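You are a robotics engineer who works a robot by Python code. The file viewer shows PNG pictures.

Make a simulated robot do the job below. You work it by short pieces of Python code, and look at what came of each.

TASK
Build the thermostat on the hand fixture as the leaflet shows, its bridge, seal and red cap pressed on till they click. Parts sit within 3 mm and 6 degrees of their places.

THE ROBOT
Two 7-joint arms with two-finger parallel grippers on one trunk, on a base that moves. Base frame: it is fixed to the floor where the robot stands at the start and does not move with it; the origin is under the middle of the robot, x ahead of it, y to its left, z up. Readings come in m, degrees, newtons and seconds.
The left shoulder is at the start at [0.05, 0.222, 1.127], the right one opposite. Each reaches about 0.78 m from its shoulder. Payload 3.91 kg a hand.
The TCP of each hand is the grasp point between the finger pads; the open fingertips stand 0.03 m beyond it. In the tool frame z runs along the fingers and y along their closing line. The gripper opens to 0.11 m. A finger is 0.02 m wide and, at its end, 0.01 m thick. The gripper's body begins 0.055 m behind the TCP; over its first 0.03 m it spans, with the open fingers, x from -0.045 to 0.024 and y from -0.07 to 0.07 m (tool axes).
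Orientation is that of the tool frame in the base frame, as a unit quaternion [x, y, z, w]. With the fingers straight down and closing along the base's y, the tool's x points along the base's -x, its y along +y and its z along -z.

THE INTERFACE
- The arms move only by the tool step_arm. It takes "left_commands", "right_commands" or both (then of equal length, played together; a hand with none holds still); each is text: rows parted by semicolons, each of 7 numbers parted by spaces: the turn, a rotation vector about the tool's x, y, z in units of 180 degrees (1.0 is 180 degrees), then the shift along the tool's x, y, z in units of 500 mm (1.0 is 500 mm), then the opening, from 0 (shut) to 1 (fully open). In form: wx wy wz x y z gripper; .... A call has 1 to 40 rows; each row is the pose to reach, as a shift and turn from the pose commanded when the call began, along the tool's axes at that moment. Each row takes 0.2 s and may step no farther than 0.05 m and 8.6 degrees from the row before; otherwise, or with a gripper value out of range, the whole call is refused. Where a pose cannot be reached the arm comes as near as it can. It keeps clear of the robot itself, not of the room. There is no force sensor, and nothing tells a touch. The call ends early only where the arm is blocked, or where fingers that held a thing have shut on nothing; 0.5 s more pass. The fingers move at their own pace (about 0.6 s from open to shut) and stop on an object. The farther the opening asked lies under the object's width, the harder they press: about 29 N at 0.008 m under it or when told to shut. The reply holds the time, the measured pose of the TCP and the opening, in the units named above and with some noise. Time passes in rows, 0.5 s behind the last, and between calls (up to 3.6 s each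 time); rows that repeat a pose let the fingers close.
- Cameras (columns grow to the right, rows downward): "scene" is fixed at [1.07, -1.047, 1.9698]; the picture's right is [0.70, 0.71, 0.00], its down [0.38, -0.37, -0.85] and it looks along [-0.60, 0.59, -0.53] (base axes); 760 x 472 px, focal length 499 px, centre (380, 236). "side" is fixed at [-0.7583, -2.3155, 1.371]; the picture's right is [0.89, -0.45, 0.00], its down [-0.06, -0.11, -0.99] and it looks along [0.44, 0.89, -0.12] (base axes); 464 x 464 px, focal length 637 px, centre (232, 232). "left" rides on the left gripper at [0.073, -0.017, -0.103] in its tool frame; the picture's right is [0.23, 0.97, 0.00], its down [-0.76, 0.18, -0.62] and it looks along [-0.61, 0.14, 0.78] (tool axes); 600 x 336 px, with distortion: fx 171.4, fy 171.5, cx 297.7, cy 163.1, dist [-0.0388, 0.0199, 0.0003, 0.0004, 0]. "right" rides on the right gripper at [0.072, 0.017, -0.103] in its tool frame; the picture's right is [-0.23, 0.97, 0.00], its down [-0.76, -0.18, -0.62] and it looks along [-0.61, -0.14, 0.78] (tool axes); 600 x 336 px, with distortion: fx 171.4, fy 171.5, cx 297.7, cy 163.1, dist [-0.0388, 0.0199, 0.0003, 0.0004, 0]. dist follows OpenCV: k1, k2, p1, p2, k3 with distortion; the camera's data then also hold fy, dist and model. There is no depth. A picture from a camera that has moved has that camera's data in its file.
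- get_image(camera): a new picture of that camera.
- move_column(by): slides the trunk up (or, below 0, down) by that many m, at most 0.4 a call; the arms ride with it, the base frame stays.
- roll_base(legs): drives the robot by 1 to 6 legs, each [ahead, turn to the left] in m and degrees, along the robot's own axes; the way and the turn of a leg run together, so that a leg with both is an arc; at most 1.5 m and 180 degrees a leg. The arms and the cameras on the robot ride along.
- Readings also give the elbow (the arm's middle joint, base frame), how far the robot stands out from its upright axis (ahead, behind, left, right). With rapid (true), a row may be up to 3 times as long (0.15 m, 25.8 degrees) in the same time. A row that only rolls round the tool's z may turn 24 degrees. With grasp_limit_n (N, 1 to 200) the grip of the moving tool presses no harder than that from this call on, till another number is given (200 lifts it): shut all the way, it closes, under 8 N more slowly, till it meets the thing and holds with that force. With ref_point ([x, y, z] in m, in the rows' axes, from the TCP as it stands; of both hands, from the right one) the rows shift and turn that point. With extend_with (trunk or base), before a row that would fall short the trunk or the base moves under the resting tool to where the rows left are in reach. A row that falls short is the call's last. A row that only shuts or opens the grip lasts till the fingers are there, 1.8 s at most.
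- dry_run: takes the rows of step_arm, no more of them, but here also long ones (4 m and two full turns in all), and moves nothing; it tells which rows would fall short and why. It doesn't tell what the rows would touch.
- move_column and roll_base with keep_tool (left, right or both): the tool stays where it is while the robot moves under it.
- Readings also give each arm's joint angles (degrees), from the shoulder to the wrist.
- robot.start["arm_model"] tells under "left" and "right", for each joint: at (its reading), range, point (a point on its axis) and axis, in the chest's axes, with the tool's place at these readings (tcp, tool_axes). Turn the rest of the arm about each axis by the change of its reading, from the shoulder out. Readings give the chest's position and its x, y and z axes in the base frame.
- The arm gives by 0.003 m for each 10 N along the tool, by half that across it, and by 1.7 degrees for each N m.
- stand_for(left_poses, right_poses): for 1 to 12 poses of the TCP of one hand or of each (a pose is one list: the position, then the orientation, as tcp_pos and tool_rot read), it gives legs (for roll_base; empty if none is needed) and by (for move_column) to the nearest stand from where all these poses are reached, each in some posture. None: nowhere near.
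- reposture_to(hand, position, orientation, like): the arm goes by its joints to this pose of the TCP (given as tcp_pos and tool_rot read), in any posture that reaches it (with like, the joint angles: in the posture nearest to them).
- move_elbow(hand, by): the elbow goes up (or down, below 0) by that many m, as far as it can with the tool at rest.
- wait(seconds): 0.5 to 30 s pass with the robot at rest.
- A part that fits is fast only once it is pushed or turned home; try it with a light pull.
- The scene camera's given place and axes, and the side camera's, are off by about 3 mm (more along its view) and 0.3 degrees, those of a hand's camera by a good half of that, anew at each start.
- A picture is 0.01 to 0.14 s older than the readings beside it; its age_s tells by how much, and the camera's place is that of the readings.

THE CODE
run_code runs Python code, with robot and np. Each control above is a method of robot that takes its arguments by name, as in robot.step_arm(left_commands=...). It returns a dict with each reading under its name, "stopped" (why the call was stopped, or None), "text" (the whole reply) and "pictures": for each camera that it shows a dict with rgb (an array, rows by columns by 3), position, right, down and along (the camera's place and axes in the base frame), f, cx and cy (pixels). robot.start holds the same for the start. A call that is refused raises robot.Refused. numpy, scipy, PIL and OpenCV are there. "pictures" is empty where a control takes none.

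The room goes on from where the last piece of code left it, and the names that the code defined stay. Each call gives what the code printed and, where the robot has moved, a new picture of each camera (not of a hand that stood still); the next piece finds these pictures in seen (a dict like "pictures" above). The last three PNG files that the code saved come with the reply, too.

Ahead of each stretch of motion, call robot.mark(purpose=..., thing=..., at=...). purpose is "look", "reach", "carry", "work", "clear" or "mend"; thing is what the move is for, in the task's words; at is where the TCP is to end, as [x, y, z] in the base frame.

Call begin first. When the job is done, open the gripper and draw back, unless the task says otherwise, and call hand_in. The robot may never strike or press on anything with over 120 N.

Request:
begin()

```text
The code runs in /workdir/runs/start0.
time: 0.0
left_tcp_pos: [0.2845, 0.3548, 1.1318]
left_tool_rot: [-0.001, 1.0, 0.0, 0.001]
left_finger_gap: 0.1099
left_joint angles: [16.9, 122.0, 6.0, 119.0, 128.7, -94.5, 27.6]
left_elbow: [0.0228, 0.4763, 1.2845]
right_tcp_pos: [0.4047, 0.0037, 1.1478]
right_tool_rot: [-0.001, 1.0, 0.0, 0.001]
right_finger_gap: 0.11
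right_joint angles: [105.3, 8.4, -68.5, 81.6, -77.2, 115.1, -101.1]
right_elbow: [0.335, -0.2496, 1.2128]
trunk travel left (down, up): [-0.369, 0.113]
robot x, y, heading: [0.0021, 0.0024, 0.1]
stands out: [0.449, 0.293, 0.547, 0.314]
chest position: [0.0003, 0.0002, 1.1269]
chest axes: [[1.0, 0.0, 0.0], [0.0, 1.0, 0.0], [0.0, 0.0, 1.0]]
at 0 s; pictures: scene, right, left, side
```

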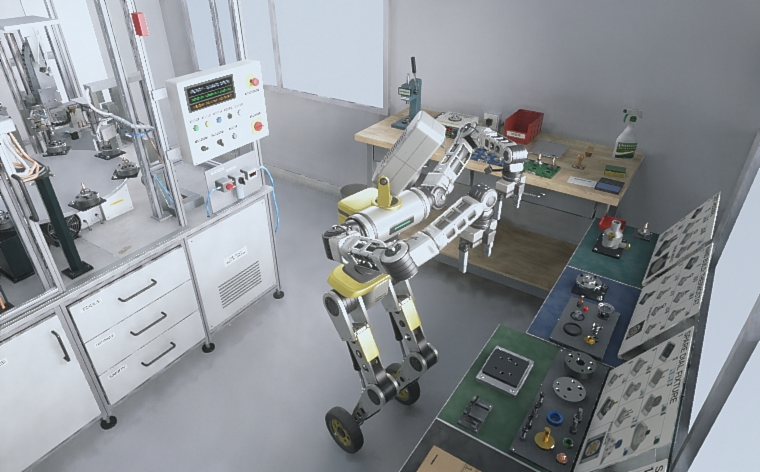

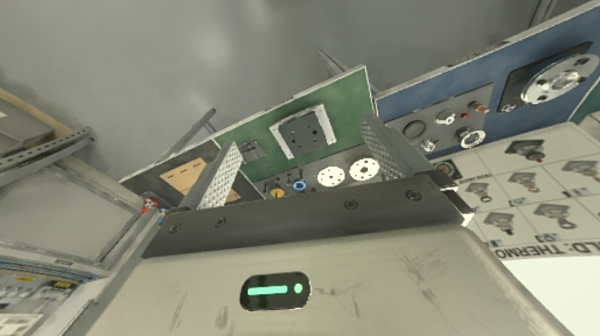

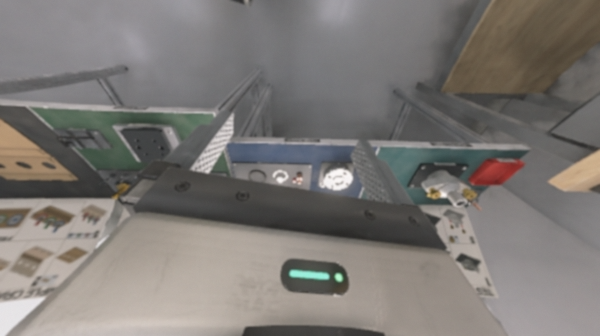

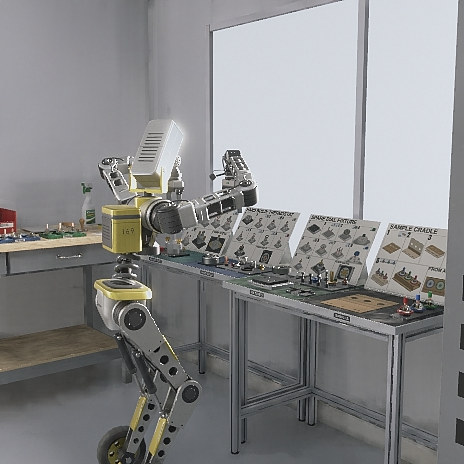

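```python
import cv2, json
from PIL import Image
print(robot.start.keys())
for k,v in robot.start.items():
    if k not in('pictures','text'): print(k,v)
P=robot.start['pictures']
for c,p in P.items():
    print(c,{k:v for k,v in p.items() if k!='rgb'},p['rgb'].shape)
def crop(p,x0,y0,x1,y1,s,name):
    im=p['rgb'] if isinstance(p,dict) else p
    a=cv2.resize(np.ascontiguousarray(im[y0:y1,x0:x1]),None,fx=s,fy=s,interpolation=cv2.INTER_CUBIC)
    Image.fromarray(a).save(name)
crop(P['scene'],520,180,740,380,5,'a.png')
crop(P['right'],380,20,600,280,5,'b.png')
crop(P['side'],170,190,330,300,7,'c.png')
```

```text
dict_keys(['stopped', 'text', 'time', 'left_tcp_pos', 'left_tool_rot', 'left_finger_gap', 'left_joint angles', 'left_elbow', 'right_tcp_pos', 'right_tool_rot', 'right_finger_gap', 'right_joint angles', 'right_elbow', 'trunk travel left (down, up)', 'robot x, y, heading', 'stands out', 'chest position', 'chest axes', 'pictures', 'arm_model'])
stopped None
time 0.0
left_tcp_pos [0.2845, 0.3548, 1.1318]
left_tool_rot [-0.001, 1.0, 0.0, 0.001]
left_finger_gap 0.1099
left_joint angles [16.9, 122.0, 6.0, 119.0, 128.7, -94.5, 27.6]
left_elbow [0.0228, 0.4763, 1.2845]
right_tcp_pos [0.4047, 0.0037, 1.1478]
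right_tool_rot [-0.001, 1.0, 0.0, 0.001]
right_finger_gap 0.11
right_joint angles [105.3, 8.4, -68.5, 81.6, -77.2, 115.1, -101.1]
right_elbow [0.335, -0.2496, 1.2128]
trunk travel left (down, up) [-0.369, 0.113]
robot x, y, heading [0.0021, 0.0024, 0.1]
stands out [0.449, 0.293, 0.547, 0.314]
chest position [0.0003, 0.0002, 1.1269]
chest axes [[1.0, 0.0, 0.0], [0.0, 1.0, 0.0], [0.0, 0.0, 1.0]]
arm_model {'left': {'at': [16.85, 122.0, 6.04, 119.02, 128.72, -94.54, 27.6], 'range': [[-66.0, 170.0], [-23.0, 147.0], [-147.0, 147.0], [2.0, 144.0], [-164.0, 164.0], [-115.0, 115.0], [-172.0, 172.0]], 'point': [[0.05, 0.1578, 0.0], [0.05, 0.2222, 0.0], [0.0363, 0.298, 0.0453], [0.0228, 0.4735, 0.1584], [0.1106, 0.4454, 0.1783], [0.2837, 0.3552, 0.1942], [0.2838, 0.3553, 0.1392]], 'axis': [[0.0, -1.0, 0.0], [0.9571, 0.0, 0.2899], [0.1536, -0.848, -0.5072], [0.3453, 0.527, -0.7766], [-0.8841, 0.4602, -0.0808], [-0.4616, -0.8871, -0.0017], [-0.0022, -0.0008, 1.0]], 'slides': [False, False, False, False, False, False, False], 'tcp': [0.2841, 0.3554, 0.0042], 'tool_axes': [[-1.0, -0.0019, -0.0022], [-0.0019, 1.0, 0.0008], [0.0022, 0.0008, -1.0]]}, 'right': {'at': [105.31, 8.39, -68.47, 81.56, -77.22, 115.07, -101.06], 'range': [[-66.0, 170.0], [-23.0, 147.0], [-147.0, 147.0], [2.0, 144.0], [-164.0, 164.0], [-115.0, 115.0], [-172.0, 172.0]], 'point': [[0.05, -0.1578, 0.0], [0.05, -0.2222, 0.0], [0.1352, -0.2353, 0.0233], [0.3346, -0.2473, 0.0855], [0.3694, -0.1709, 0.1286], [0.4034, 0.0031, 0.2117], [0.4035, 0.0032, 0.1567]], 'axis': [[0.0, -1.0, 0.0], [0.2641, 0.0, -0.9645], [0.9542, -0.1459, 0.2612], [-0.2973, -0.3631, 0.883], [0.1736, 0.8889, 0.424], [-0.9814, 0.1921, -0.001], [0.001, 0.0001, -1.0]], 'slides': [False, False, False, False, False, False, False], 'tcp': [0.4036, 0.0032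, 0.0217], 'tool_axes': [[-1.0, 0.0002, -0.001], [0.0002, 1.0, 0.0001], [0.001, 0.0001, -1.0]]}}
scene {'position': array([ 1.07  , -1.047 ,  1.9698]), 'right': array([0.7007, 0.7134, 0.    ]), 'down': array([ 0.38  , -0.3732, -0.8463]), 'along': array([-0.6038,  0.593 , -0.5327]), 'f': 499.0, 'cx': 380.0, 'cy': 236.0, 'age_s': 0.046} (472, 760, 3)
right {'position': array([0.3298, 0.0188, 1.253 ]), 'right': array([2.269e-01, 9.739e-01, 1.000e-04]), 'down': array([ 0.7617, -0.1776,  0.6231]), 'along': array([ 0.6069, -0.1414, -0.7822]), 'f': 171.4, 'cx': 297.7, 'cy': 163.1, 'fy': 171.5, 'dist': array([-0.0388,  0.0199,  0.0003,  0.0004,  0.    ]), 'model': 'radial', 'age_s': 0.017} (336, 600, 3)
left {'position': array([0.2106, 0.3378, 1.2355]), 'right': array([-2.298e-01,  9.732e-01, -8.000e-04]), 'down': array([0.7592, 0.1798, 0.6256]), 'along': array([ 0.609 ,  0.1432, -0.7802]), 'f': 171.4, 'cx': 297.7, 'cy': 163.1, 'fy': 171.5, 'dist': array([-0.0388,  0.0199,  0.0003,  0.0004,  0.    ]), 'model': 'radial', 'age_s': 0.019} (336, 600, 3)
side {'position': array([-0.7583, -2.3155,  1.371 ]), 'right': array([ 0.8943, -0.4475,  0.    ]), 'down': array([-0.0558, -0.1115, -0.9922]), 'along': array([ 0.444 ,  0.8873, -0.1247]), 'f': 637.4, 'cx': 232.0, 'cy': 232.0, 'age_s': 0.024} (464, 464, 3)
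at 0 s; pictures: a.png, b.png, c.png
```

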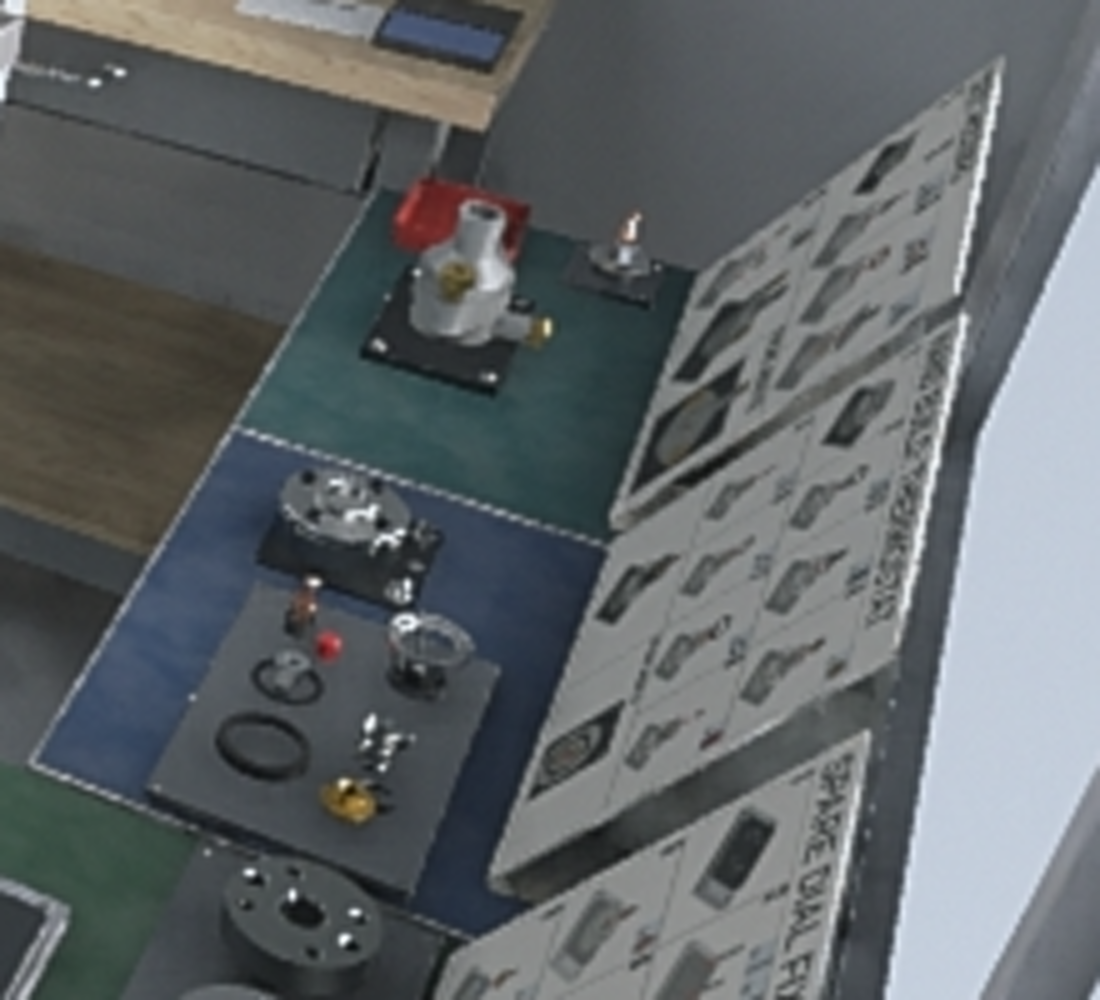

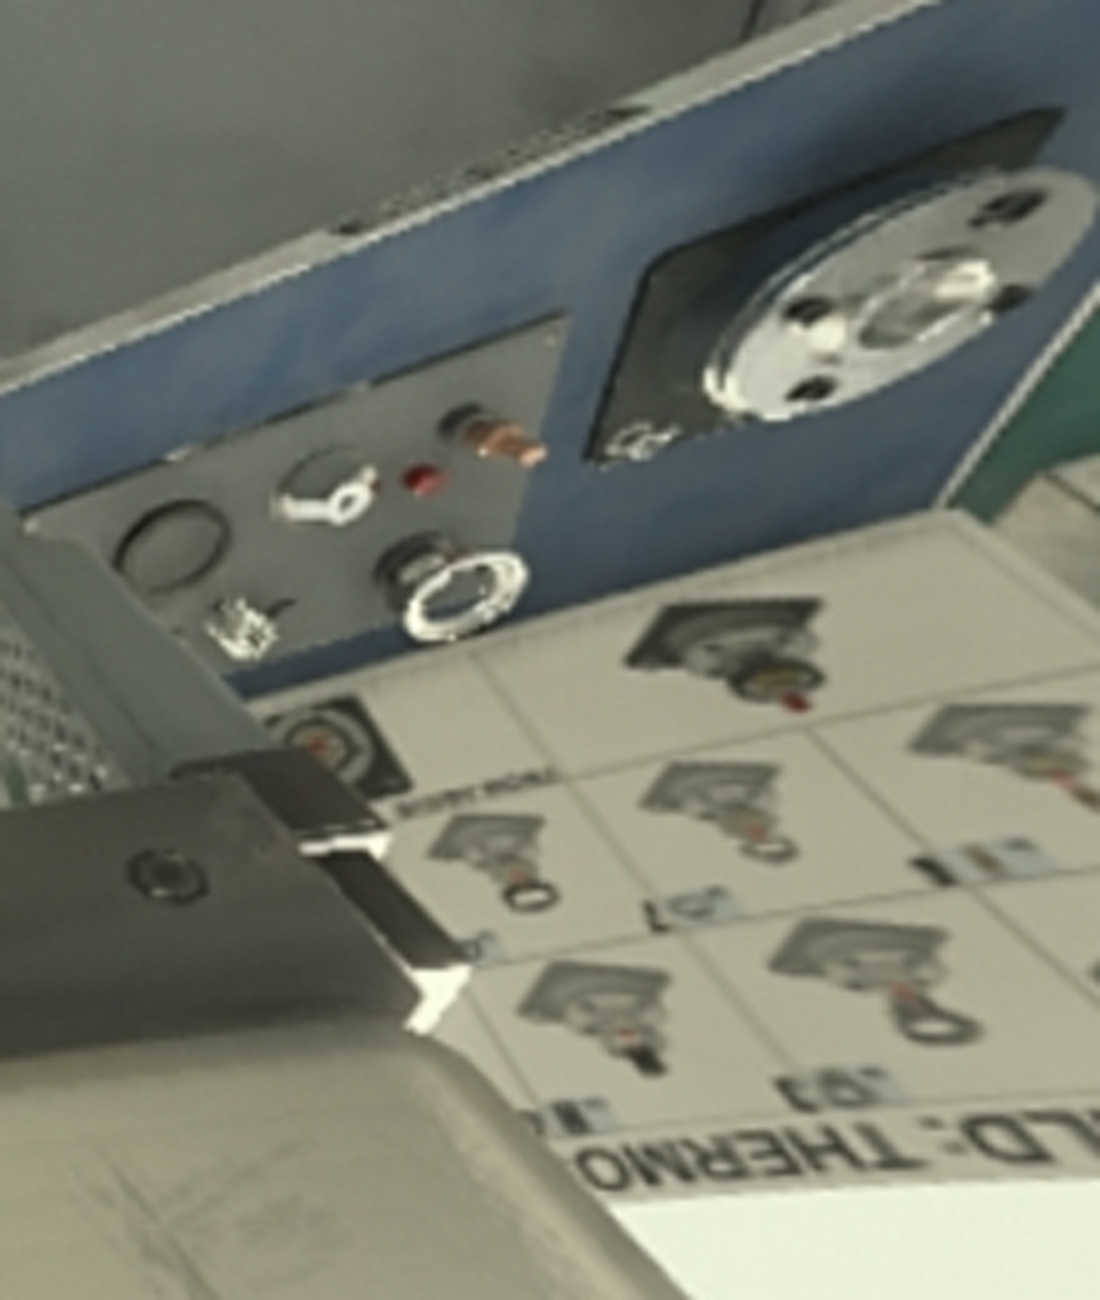

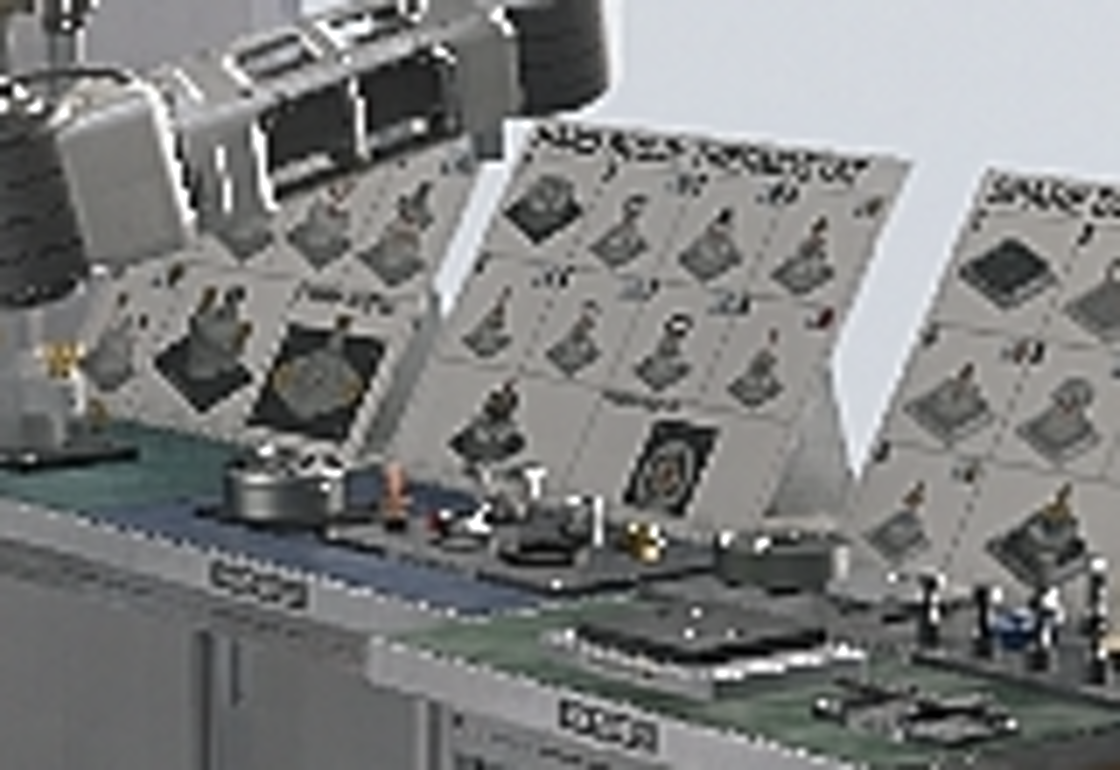

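```python
from scipy.spatial.transform import Rotation as R
from scipy.optimize import least_squares
np.set_printoptions(precision=4,suppress=True,linewidth=160)
def K(p):
    return np.array([[p['f'],0,p['cx']],[0,p.get('fy',p['f']),p['cy']],[0,0,1.]])
def D(p):
    return np.array(p.get('dist',np.zeros(5)),float)
def Rm(p):
    M=np.array([p['right'],p['down'],p['along']],float)
    u,s,vt=np.linalg.svd(M); return u@vt
def proj(p,X):
    X=np.asarray(X,float); sh=X.shape[:-1]
    Xc=(X.reshape(-1,3)-p['position'])@Rm(p).T
    x=Xc[:,0]/Xc[:,2]; y=Xc[:,1]/Xc[:,2]
    k1,k2,p1,p2,k3=D(p); r2=x*x+y*y
    f=1+k1*r2+k2*r2*r2+k3*r2**3
    xd=x*f+2*p1*x*y+p2*(r2+2*x*x); yd=y*f+p1*(r2+2*y*y)+2*p2*x*y
    k=K(p)
    o=np.stack([k[0,0]*xd+k[0,2],k[1,1]*yd+k[1,2]],-1)
    o[Xc[:,2]<=1e-4]=-1e4
    return o.reshape(sh+(2,))
def ray(p,uv):
    n=cv2.undistortPointsIter(np.array(uv,float).reshape(-1,1,2),K(p),D(p),None,None,(3,100,1e-9)).reshape(-1,2)
    d=np.c_[n,np.ones(len(n))]@Rm(p); d/=np.linalg.norm(d,axis=1)[:,None]
    return d[0] if np.ndim(uv)==1 else d
def onz(p,uv,z):
    d=ray(p,uv); t=(z-p['position'][2])/d[...,2]
    return p['position']+d*np.asarray(t)[...,None]
def tri(obs):
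    A=np.zeros((3,3));b=np.zeros(3)
    for p,uv in obs:
        d=ray(p,uv);M=np.eye(3)-np.outer(d,d);A+=M;b+=M@p['position']
    X=np.linalg.solve(A,b)
    r=least_squares(lambda X:np.concatenate([proj(p,X)-uv for p,uv in obs]),X)
    return r.x,r.fun
def avg(cam,n=8):
    ps=[robot.get_image(camera=cam) for i in range(n)]
    ps=[q['pictures'][cam] for q in ps]
    o=dict(ps[-1]); o['rgb']=np.mean([q['rgb'].astype(float) for q in ps],0).round().astype(np.uint8)
    for k in('position','right','down','along'): o[k]=np.mean([q[k] for q in ps],0)
    return o
r=robot.get_image(camera='right'); print({k:v for k,v in r.items() if k!='pictures'})
S0={c:avg(c) for c in ['scene','side','left','right']}
r=robot.get_image(camera='right'); print(r['text'])
sc=lambda x,y:(520+(x+.5)/5-.5,180+(y+.5)/5-.5)
rc=lambda x,y:(380+(x+.5)/5-.5,20+(y+.5)/5-.5)
sd=lambda x,y:(170+(x+.5)/7-.5,190+(y+.5)/7-.5)
print('cap',tri([(P['scene'],sc(329,645)),(P['right'],rc(423,480)),(P['side'],sd(434,524))]))
print('seal',tri([(P['scene'],sc(263,745)),(P['right'],rc(172,545))]))
print('elem top',tri([(P['scene'],sc(314,582)),(P['right'],rc(537,455)),(P['side'],sd(395,467))]))
print('frame top',tri([(P['scene'],sc(430,640)),(P['right'],rc(466,595))]))
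print('fixture',tri([(P['scene'],sc(344,497)),(P['right'],rc(930,300))]))
print('tray corner',tri([(P['scene'],sc(256,583)),(P['right'],rc(568,316))]))
print('mat corner',tri([(P['scene'],sc(610,545)),(P['right'],rc(940,505))]))
crop(S0['left'],200,110,400,210,6,'a.png')
crop(S0['scene'],540,260,640,370,10,'b.png')
crop(S0['right'],380,20,600,280,5,'c.png')
```

```text
{'stopped': None, 'text': 'taken', 'taken': ''}
taken
cap (array([0.6104, 0.4146, 0.8201]), array([-0.683 , -0.7762,  0.4246,  0.6003,  0.9049,  1.681 ]))
seal (array([0.6268, 0.2952, 0.8093]), array([-0.2179,  0.2028,  0.1928,  0.1405]))
elem top (array([0.5848, 0.4276, 0.8575]), array([-0.5119, -1.4125,  0.1609,  0.704 ,  0.5653,  2.2279]))
frame top (array([0.6703, 0.4364, 0.846 ]), array([ 0.2279, -0.34  , -0.2102, -0.1608]))
fixture (array([0.5519, 0.5541, 0.8462]), array([ 0.5527, -1.0471, -0.3358, -0.3257]))
tray corner (array([0.5388, 0.4584, 0.8079]), array([ 0.3227, -0.4144, -0.2276, -0.1822]))
mat corner (array([0.7016, 0.6934, 0.803 ]), array([-0.0174,  0.0402,  0.0142,  0.0139]))
at 0 s; pictures: a.png, b.png, c.png
```

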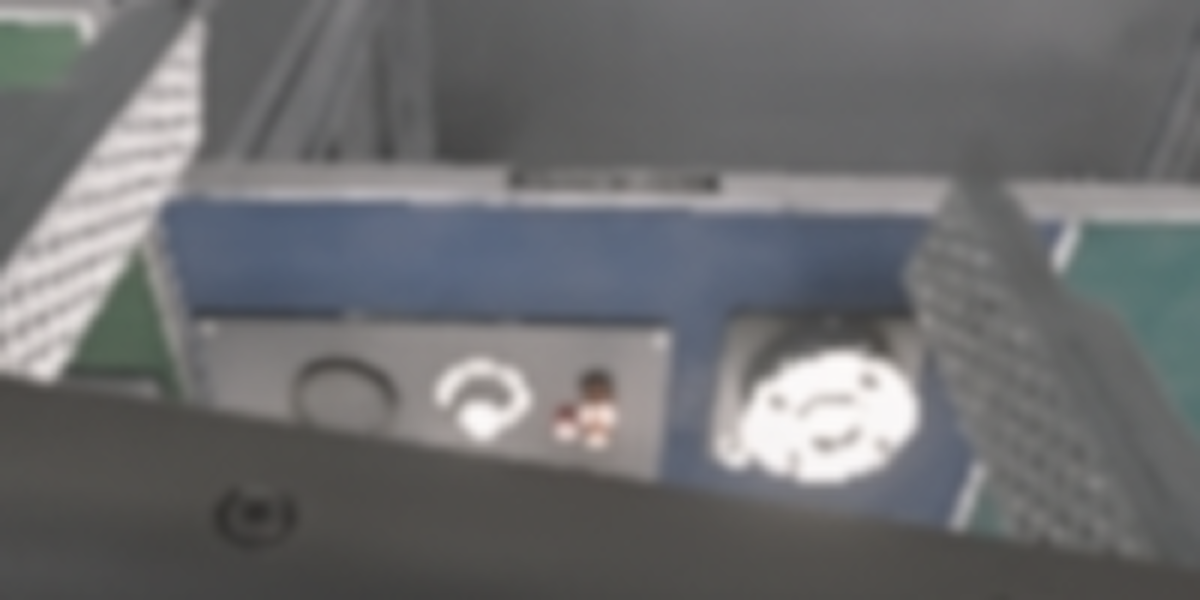

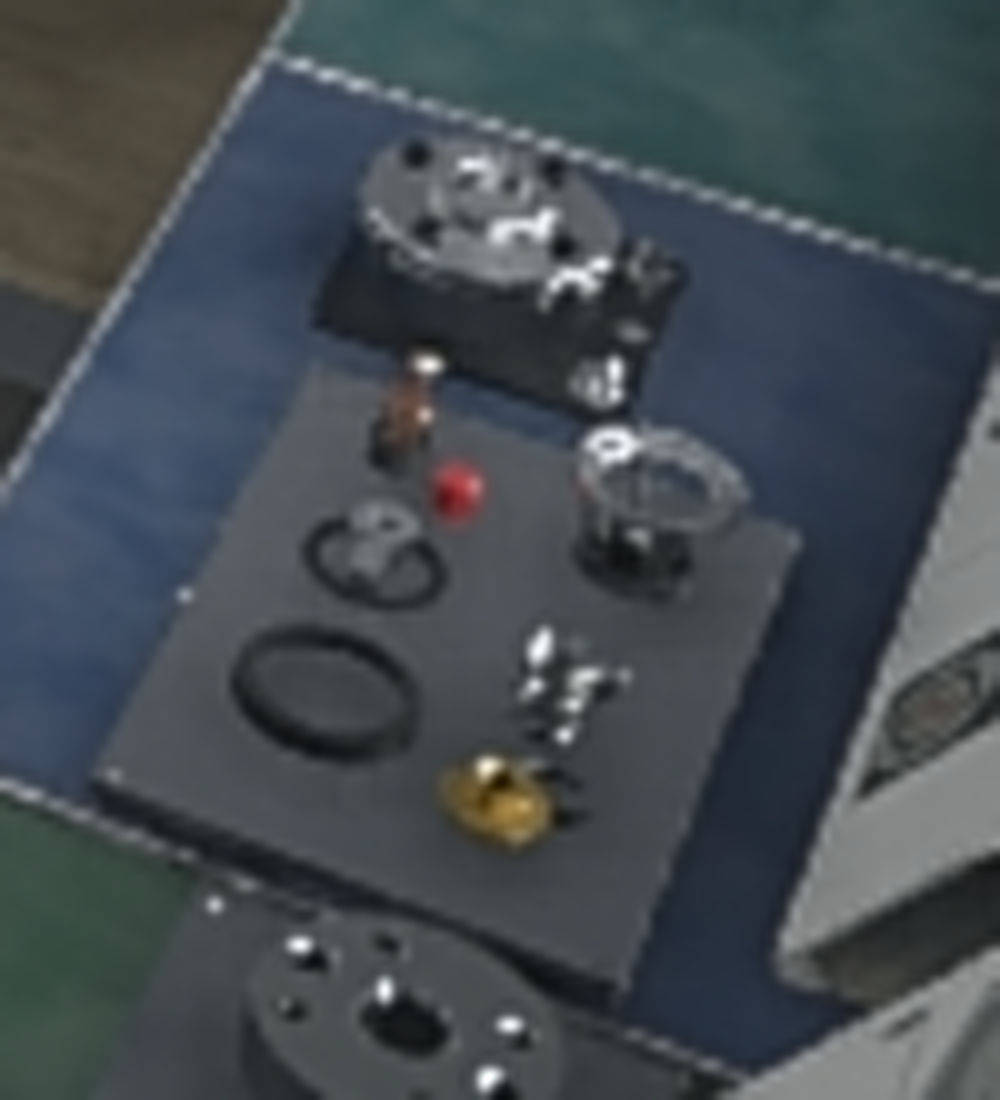

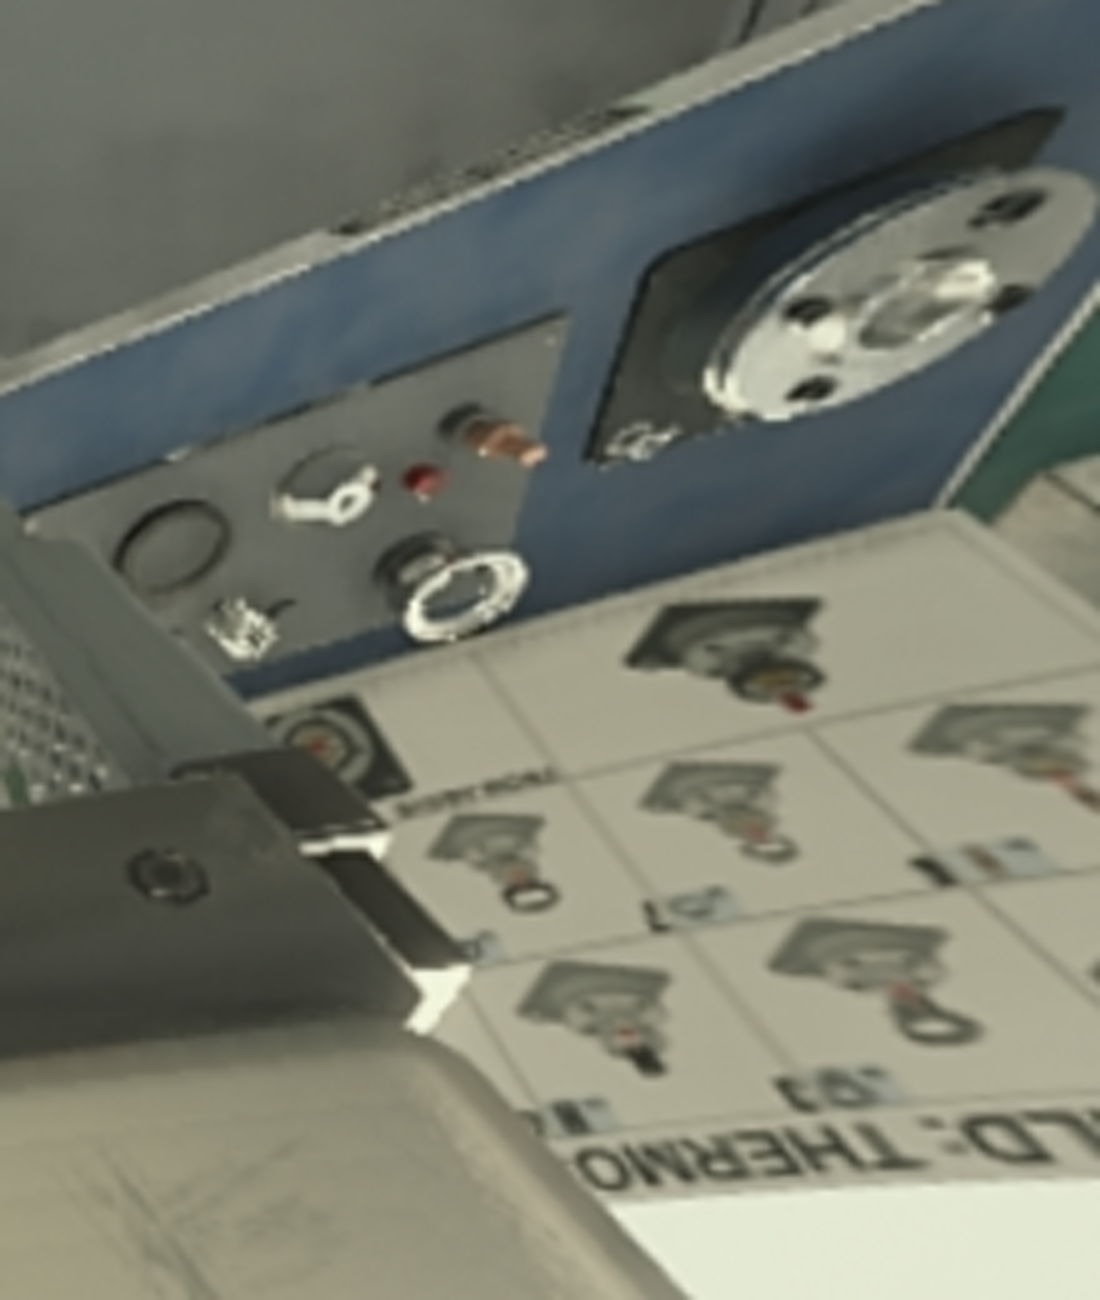

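```python
def rect(p,O,U,V,w,h,res):
    uu,vv=np.meshgrid(np.arange(int(w/res))*res,np.arange(int(h/res))*res)
    X=np.array(O)+uu[...,None]*np.array(U)+vv[...,None]*np.array(V)
    m=proj(p,X).astype(np.float32)
    return cv2.remap(p['rgb'],m[...,0],m[...,1],cv2.INTER_CUBIC)
def top(p,z,x0,x1,y0,y1,res,grid=0.05):
    im=rect(p,[x1,y1,z],[0,-1,0],[-1,0,0],y1-y0,x1-x0,res).copy()
    if grid:
        for x in np.arange(np.ceil(x0/grid)*grid,x1,grid):
            v=int(round((x1-x)/res)); cv2.line(im,(0,v),(12,v),(255,255,0),1); cv2.putText(im,'%.3f'%x,(14,v+4),0,0.4,(255,255,0),1)
            for y in np.arange(np.ceil(y0/grid)*grid,y1,grid):
                cv2.circle(im,(int(round((y1-y)/res)),v),1,(255,255,0),-1)
        for y in np.arange(np.ceil(y0/grid)*grid,y1,grid):
            u=int(round((y1-y)/res)); cv2.line(im,(u,0),(u,12),(255,255,0),1); cv2.putText(im,'%.3f'%y,(u-18,24),0,0.4,(255,255,0),1)
    return im
def sv(a,n): Image.fromarray(a).save(n)
sv(top(S0['scene'],0.803,0.2,1.1,-0.4,1.2,0.00125,0.1),'a.png')
TL=tri([(P['scene'],sc(965,315)),(P['side'],sd(530,118))]);TR=tri([(P['scene'],sc(895,660)),(P['side'],sd(912,160))]);BR=tri([(P['scene'],sc(492,878)),(P['side'],sd(745,545))]);BL=tri([(P['scene'],sc(612,550)),(P['right'],rc(945,510))])
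print(TL,TR,BR,BL,sep='\n')
U=TR[0]-TL[0];U[2]=0;w=np.linalg.norm(U);U/=w
V=BL[0]-TL[0];V-=U*(V@U);h=np.linalg.norm(V);V/=h
print(U,V,w,h)
LF=(TL[0],U,V,w,h)
sv(rect(S0['right'],TL[0]-.02*U-.02*V,U,V,w+.04,h+.04,0.0005),'b.png')
sv(np.hstack([rect(S0[c],TL[0]-.02*U-.02*V,U,V,w+.04,h+.04,0.0007) for c in['scene','side']]),'c.png')
```

```text
(array([0.8492, 0.7216, 1.0696]), array([-0.1327, -1.2557,  1.2328,  1.646 ]))
(array([0.9337, 0.3089, 1.0698]), array([-0.0808, -1.1397,  1.3956,  1.538 ]))
(array([0.7865, 0.2854, 0.8141]), array([-0.0582, -1.1507,  1.2816,  1.2683]))
(array([0.7038, 0.6954, 0.8034]), array([ 0.4418, -1.0276, -0.3614, -0.3545]))
[ 0.2005 -0.9797  0.    ] [-0.4753 -0.0973 -0.8744] 0.42126618208781197 0.3044732004846918
at 0 s; pictures: a.png, b.png, c.png
```

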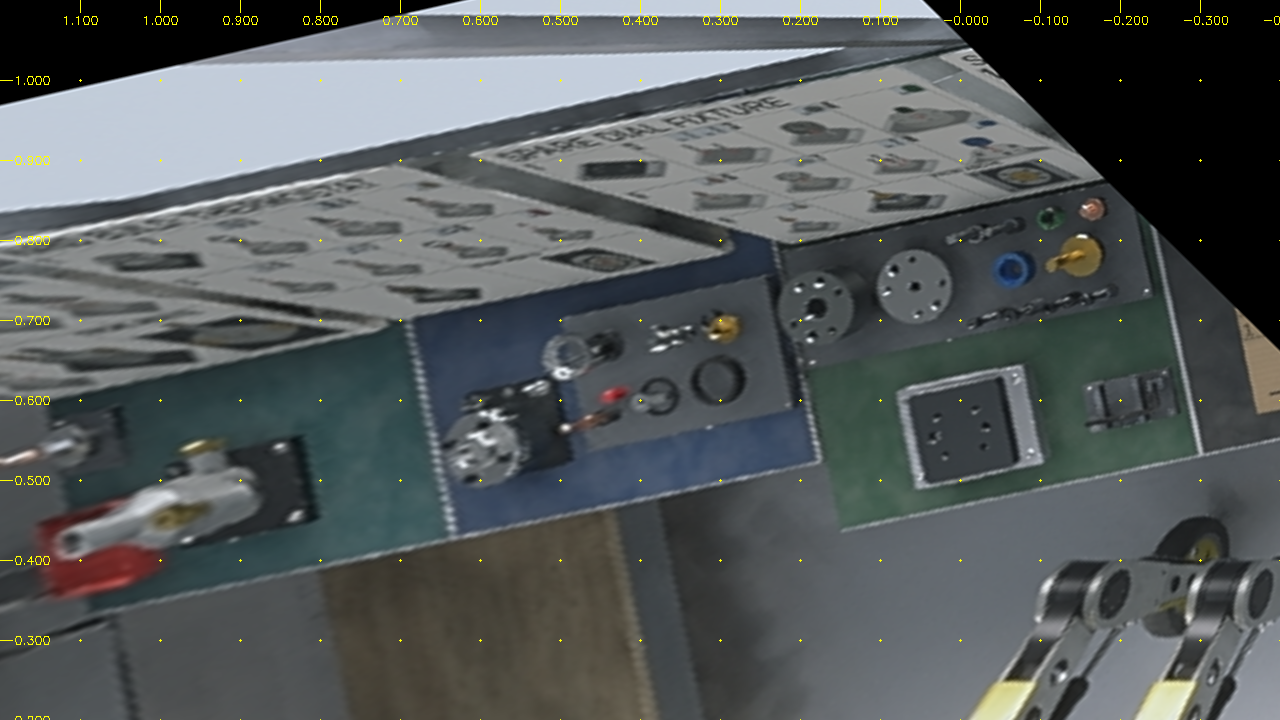

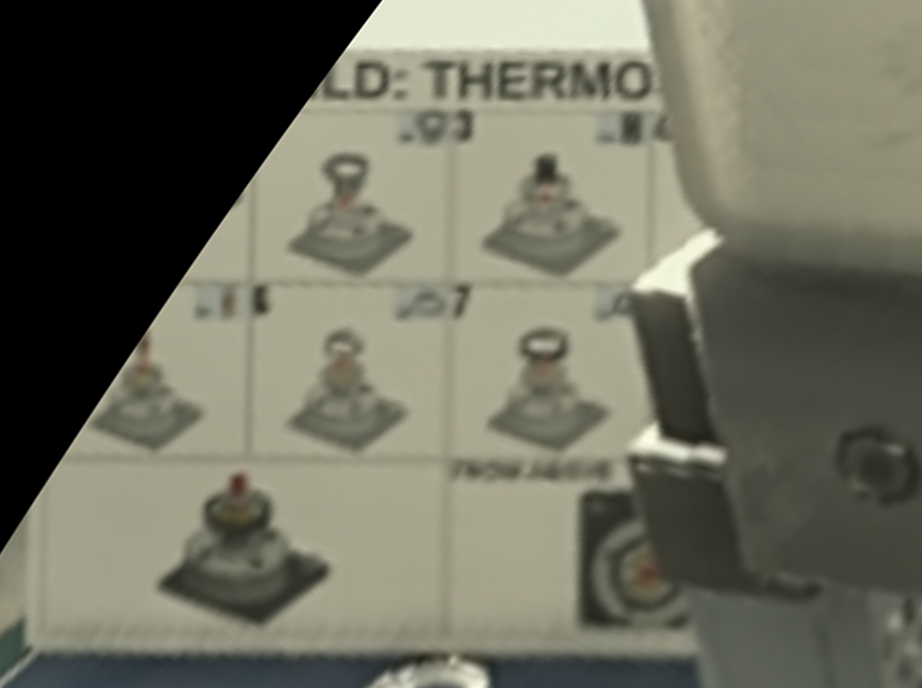

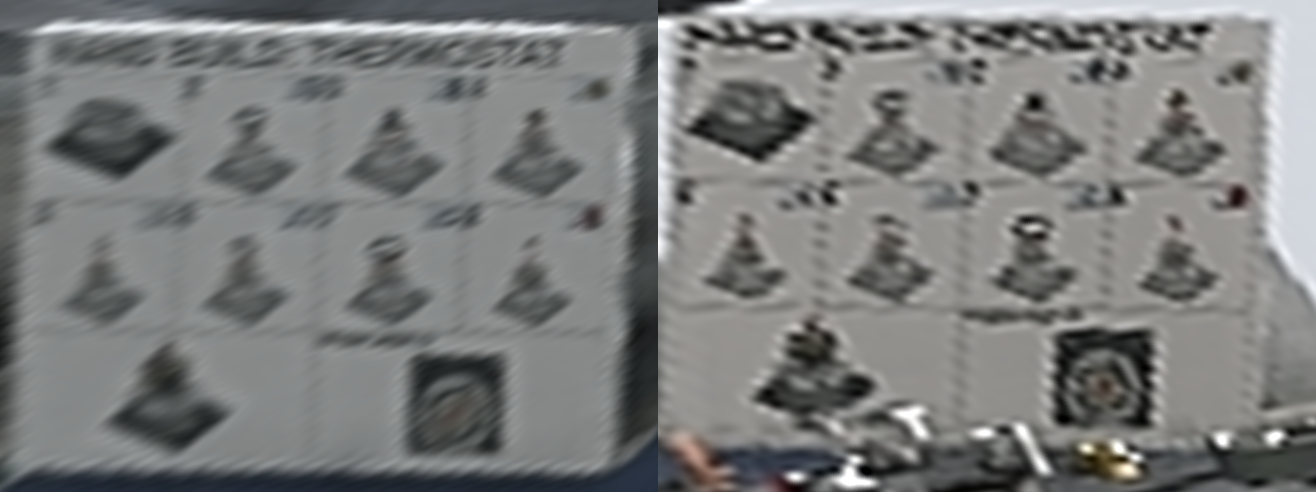

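```python
crop(S0['scene'],300,240,480,470,5,'a.png')
crop(S0['side'],70,250,330,464,5,'b.png')
print('knee R',tri([(P['scene'],(386,393)),(P['side'],(172,398))]))
print('knee L',tri([(P['scene'],(427,358)),(P['side'],(191,393))]))
print('wheel R',onz(P['scene'],(340,433),0.12))
print('wood bench corner',tri([(P['scene'],(620,200)),(P['left'],(549,180))]))
AM=robot.start['arm_model']
def fk(side,q):
    m=AM[side]; Rt=np.eye(3); t=np.zeros(3); pts=[]
    for i in range(7):
        p=np.array(m['point'][i]); a=np.array(m['axis'][i]); a=a/np.linalg.norm(a)
        pts.append(Rt@p+t)
        Ri=R.from_rotvec(a*np.radians(q[i]-m['at'][i])).as_matrix()
        t=Rt@(p-Ri@p)+t; Rt=Rt@Ri
    return Rt@np.array(m['tcp'])+t, Rt@np.array(m['tool_axes']).T, pts
print(fk('right',AM['right']['at']))
def Rdown(yaw,pitch=0,roll=0):
    # yaw: heading in which the hand camera looks; pitch>0: fingers lean that way
    return R.from_euler('z',yaw,degrees=True)*R.from_euler('x',roll,degrees=True)*R.from_euler('y',180-pitch,degrees=True)
print(Rdown(0).as_quat(),Rdown(0,30).as_matrix())
poses=[[0.552,0.554,0.90],[0.552,0.554,1.0],[0.67,0.436,0.86],[0.70,0.29,0.85],[0.70,0.29,0.97],[0.627,0.295,0.84]]
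print(robot.stand_for(right_poses=[p+list(Rdown(11).as_quat()) for p in poses]))
print(robot.stand_for(left_poses=[p+list(Rdown(11).as_quat()) for p in poses]))
```

```text
knee R (array([ 0.1163, -0.078 ,  0.4009]), array([-0.1988, -5.3438,  4.0114,  3.703 ]))
knee L (array([0.1941, 0.0849, 0.4164]), array([  0.6991,  15.6659, -12.0599, -11.5692]))
wheel R [-0.0183 -0.2179  0.12  ]
wood bench corner (array([0.3958, 1.1621, 0.8635]), array([-1.2182,  4.7475,  1.149 ,  1.8491]))
(array([0.4036, 0.0032, 0.0217]), array([[-1.    ,  0.0002,  0.001 ],
       [ 0.0002,  1.    ,  0.0001],
       [-0.001 ,  0.0001, -1.    ]]), [array([ 0.05  , -0.1578,  0.    ]), array([ 0.05  , -0.2222,  0.    ]), array([ 0.1352, -0.2353,  0.0233]), array([ 0.3346, -0.2473,  0.0855]), array([ 0.3694, -0.1709,  0.1286]), array([0.4034, 0.0031, 0.2117]), array([0.4035, 0.0032, 0.1567])])
[0. 1. 0. 0.] [[-0.866  0.     0.5  ]
 [ 0.     1.     0.   ]
 [-0.5    0.    -0.866]]
{'stopped': None, 'text': 'legs: [[0.0, 63.4], [0.5031, 0.0], [0.0, -63.4]]\nby: 0.0', 'legs': [[0.0, 63.4], [0.5031, 0.0], [0.0, -63.4]], 'by': 0.0, 'pictures': {}}
{'stopped': None, 'text': 'legs: [[0.0, 26.6], [0.1677, 0.0], [0.0, -41.6]]\nby: 0.0', 'legs': [[0.0, 26.6], [0.1677, 0.0], [0.0, -41.6]], 'by': 0.0, 'pictures': {}}
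at 0 s; pictures: scene, side, a.png, b.png
```

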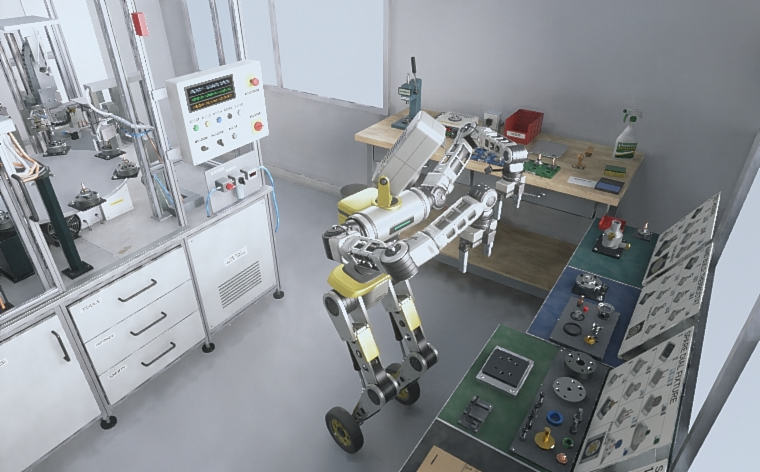

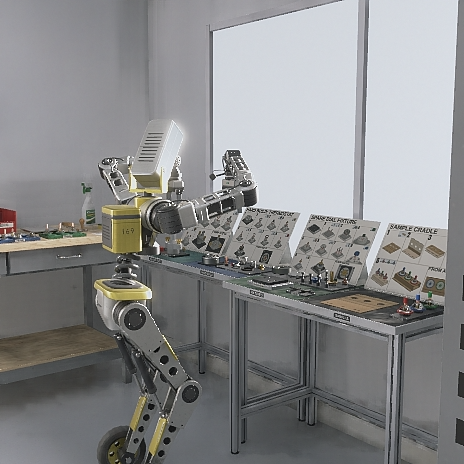

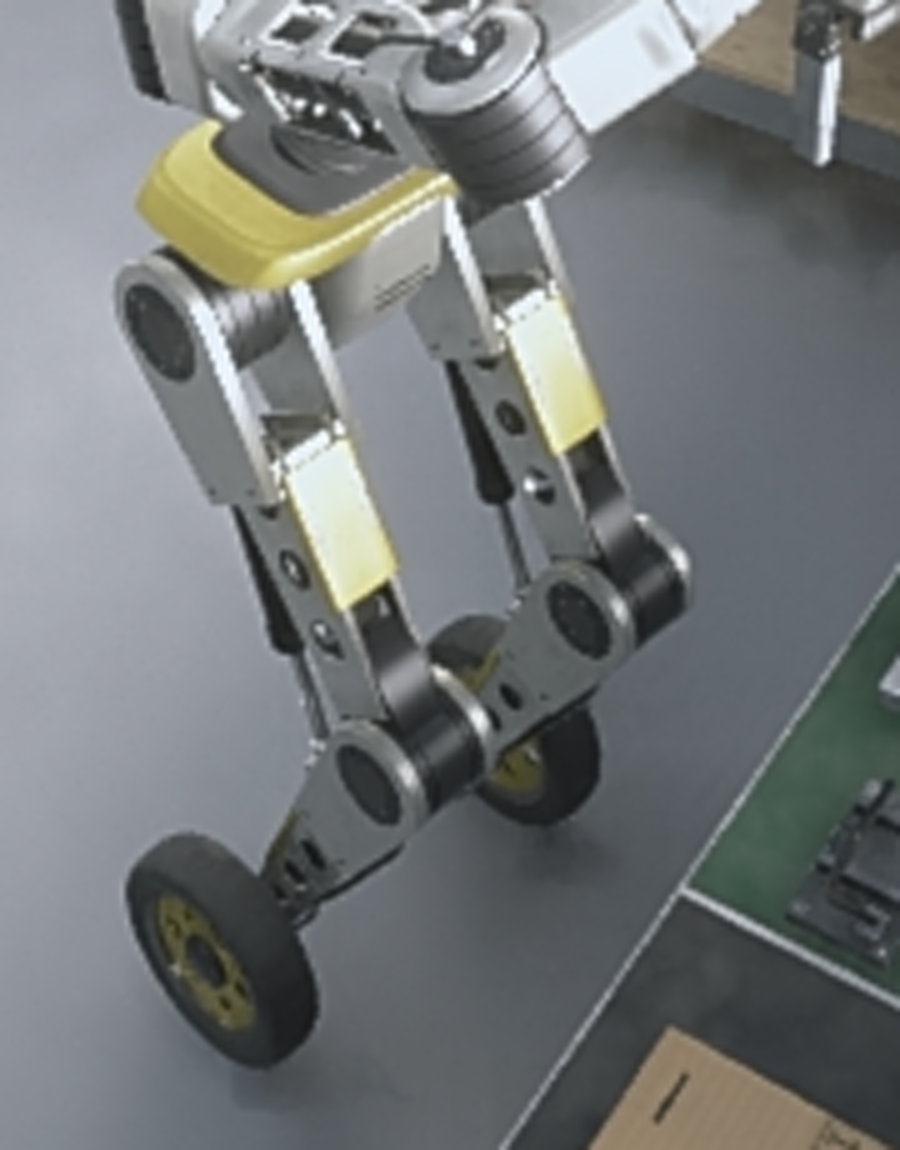

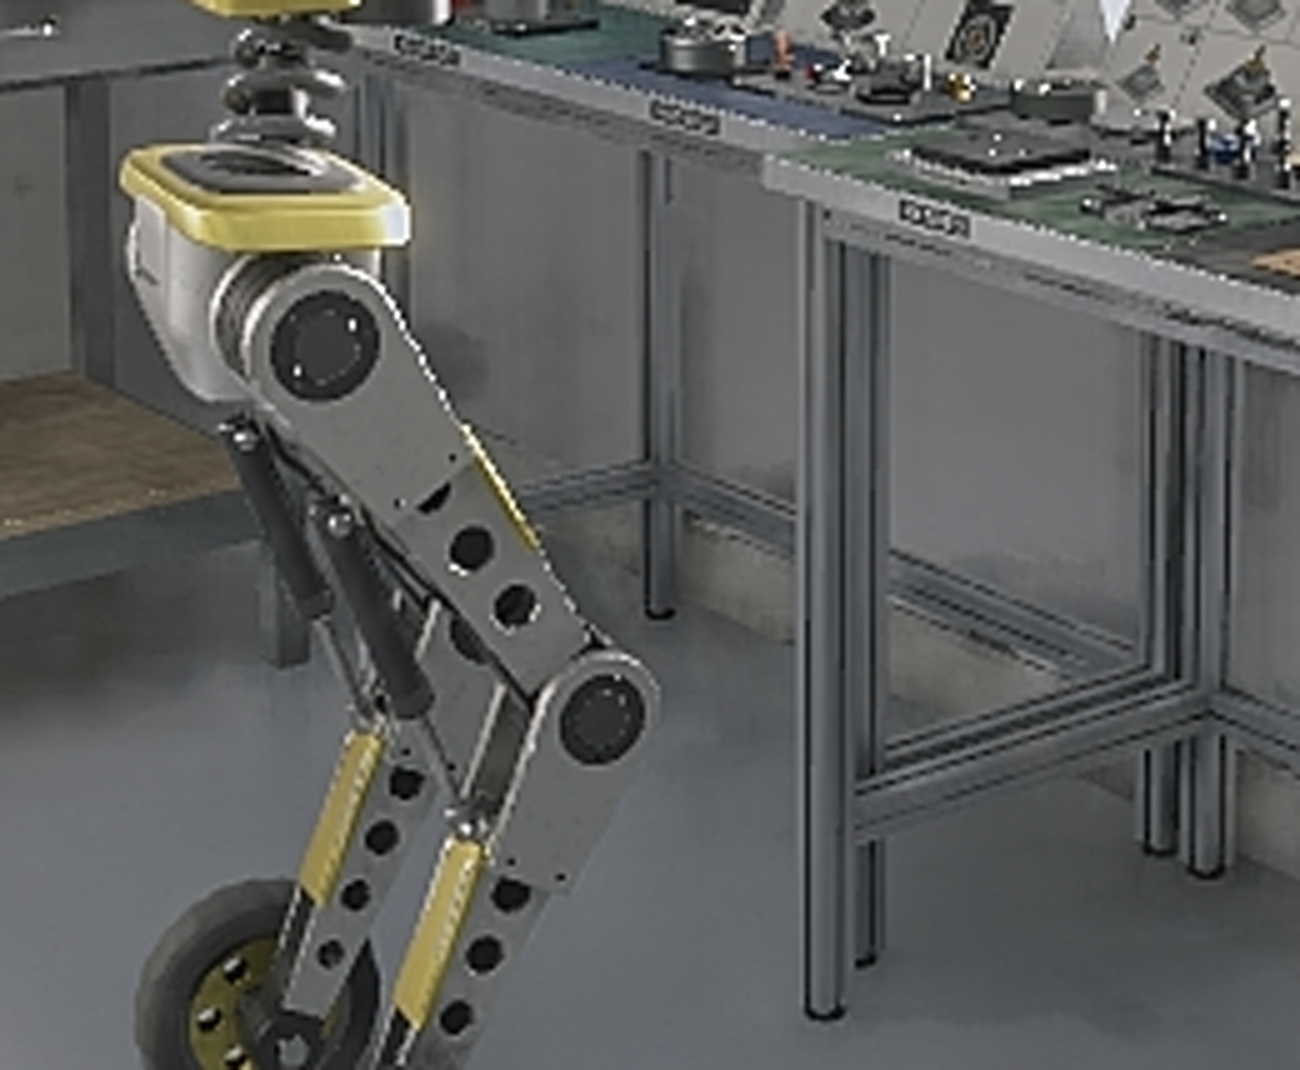

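```python
gx,gy,gh=0.15,0.42,14
th=np.degrees(np.arctan2(gy,gx)); d=np.hypot(gx,gy)
at=[gx+0.404*np.cos(np.radians(gh)),gy+0.404*np.sin(np.radians(gh)),1.148]
robot.mark(purpose="reach",thing="thermostat parts by the hand fixture",at=[float(v) for v in at])
r=robot.roll_base(legs=[[0,float(th)],[float(d),0],[0,float(gh-th)]])
print(r['text']); last=r
```

```text
time: 8.4
left_tcp_pos: [0.3556, 0.8264, 1.1316]
left_tool_rot: [-0.113, 0.994, -0.001, 0.001]
left_finger_gap: 0.1099
left_joint angles: [16.9, 122.0, 6.1, 119.0, 128.7, -94.6, 27.6]
left_elbow: [0.0731, 0.8825, 1.2858]
right_tcp_pos: [0.5496, 0.5094, 1.1484]
right_tool_rot: [-0.11, 0.994, 0.0, 0.001]
right_finger_gap: 0.11
right_joint angles: [105.3, 8.4, -68.5, 81.6, -77.3, 115.0, -101.0]
right_elbow: [0.536, 0.2487, 1.2126]
trunk travel left (down, up): [-0.369, 0.113]
robot x, y, heading: [0.1605, 0.4156, 12.9]
stands out: [0.449, 0.293, 0.547, 0.314]
chest position: [0.1579, 0.416, 1.1279]
chest axes: [[0.975, 0.2222, -0.0001], [-0.2222, 0.975, 0.0001], [0.0001, -0.0001, 1.0]]
at 8 s; pictures: scene, right, left, side
```

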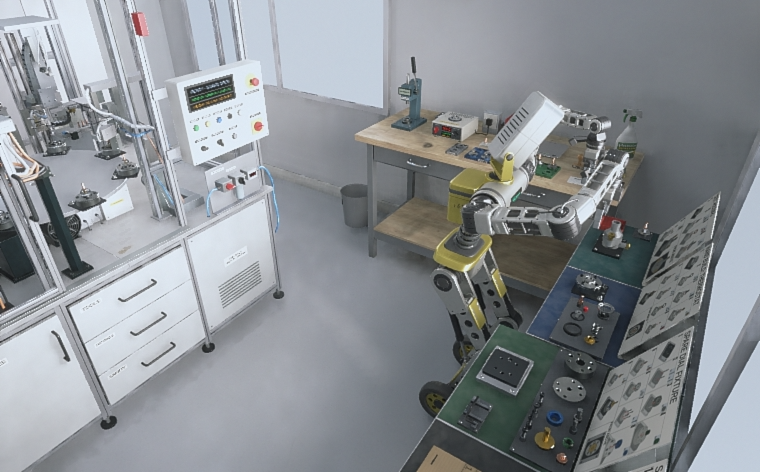

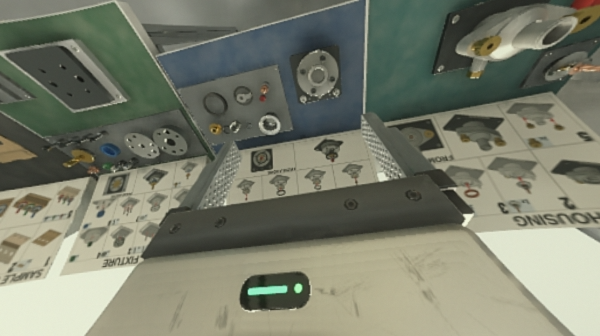

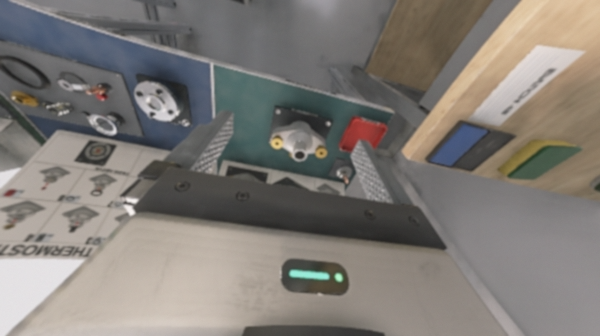

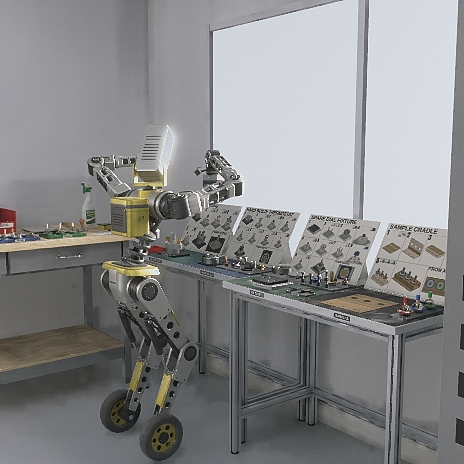

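```python
q=[robot.get_image(camera='right')['pictures']['right'] for i in range(6)]
for p in q: print(p['position'],p['along'],p['right'])
S1={c:avg(c,10) for c in ['left','right']}
crop(S1['right'],170,35,350,145,7,'a.png')
O,U,V,w,h=LF
sv(np.hstack([rect(S1[c],O-.02*U-.02*V,U,V,w+.04,h+.04,0.0006) for c in['right','left']]),'b.png')
crop(S1['left'],0,45,200,175,6,'c.png')
```

```text
[0.4749 0.5089 1.2519] [ 0.6239 -0.0041 -0.7815] [ 0.0056  1.     -0.0007]
[0.4749 0.5089 1.2519] [ 0.6239 -0.0041 -0.7815] [ 0.0056  1.     -0.0007]
[0.4749 0.5089 1.2519] [ 0.6239 -0.0041 -0.7815] [ 0.0056  1.     -0.0007]
[0.4749 0.5089 1.2519] [ 0.6239 -0.0041 -0.7815] [ 0.0056  1.     -0.0007]
[0.4749 0.5089 1.2519] [ 0.6239 -0.0041 -0.7815] [ 0.0056  1.     -0.0007]
[0.4749 0.5089 1.2519] [ 0.6239 -0.0041 -0.7815] [ 0.0056  1.     -0.0007]
at 8 s; pictures: a.png, b.png, c.png
```

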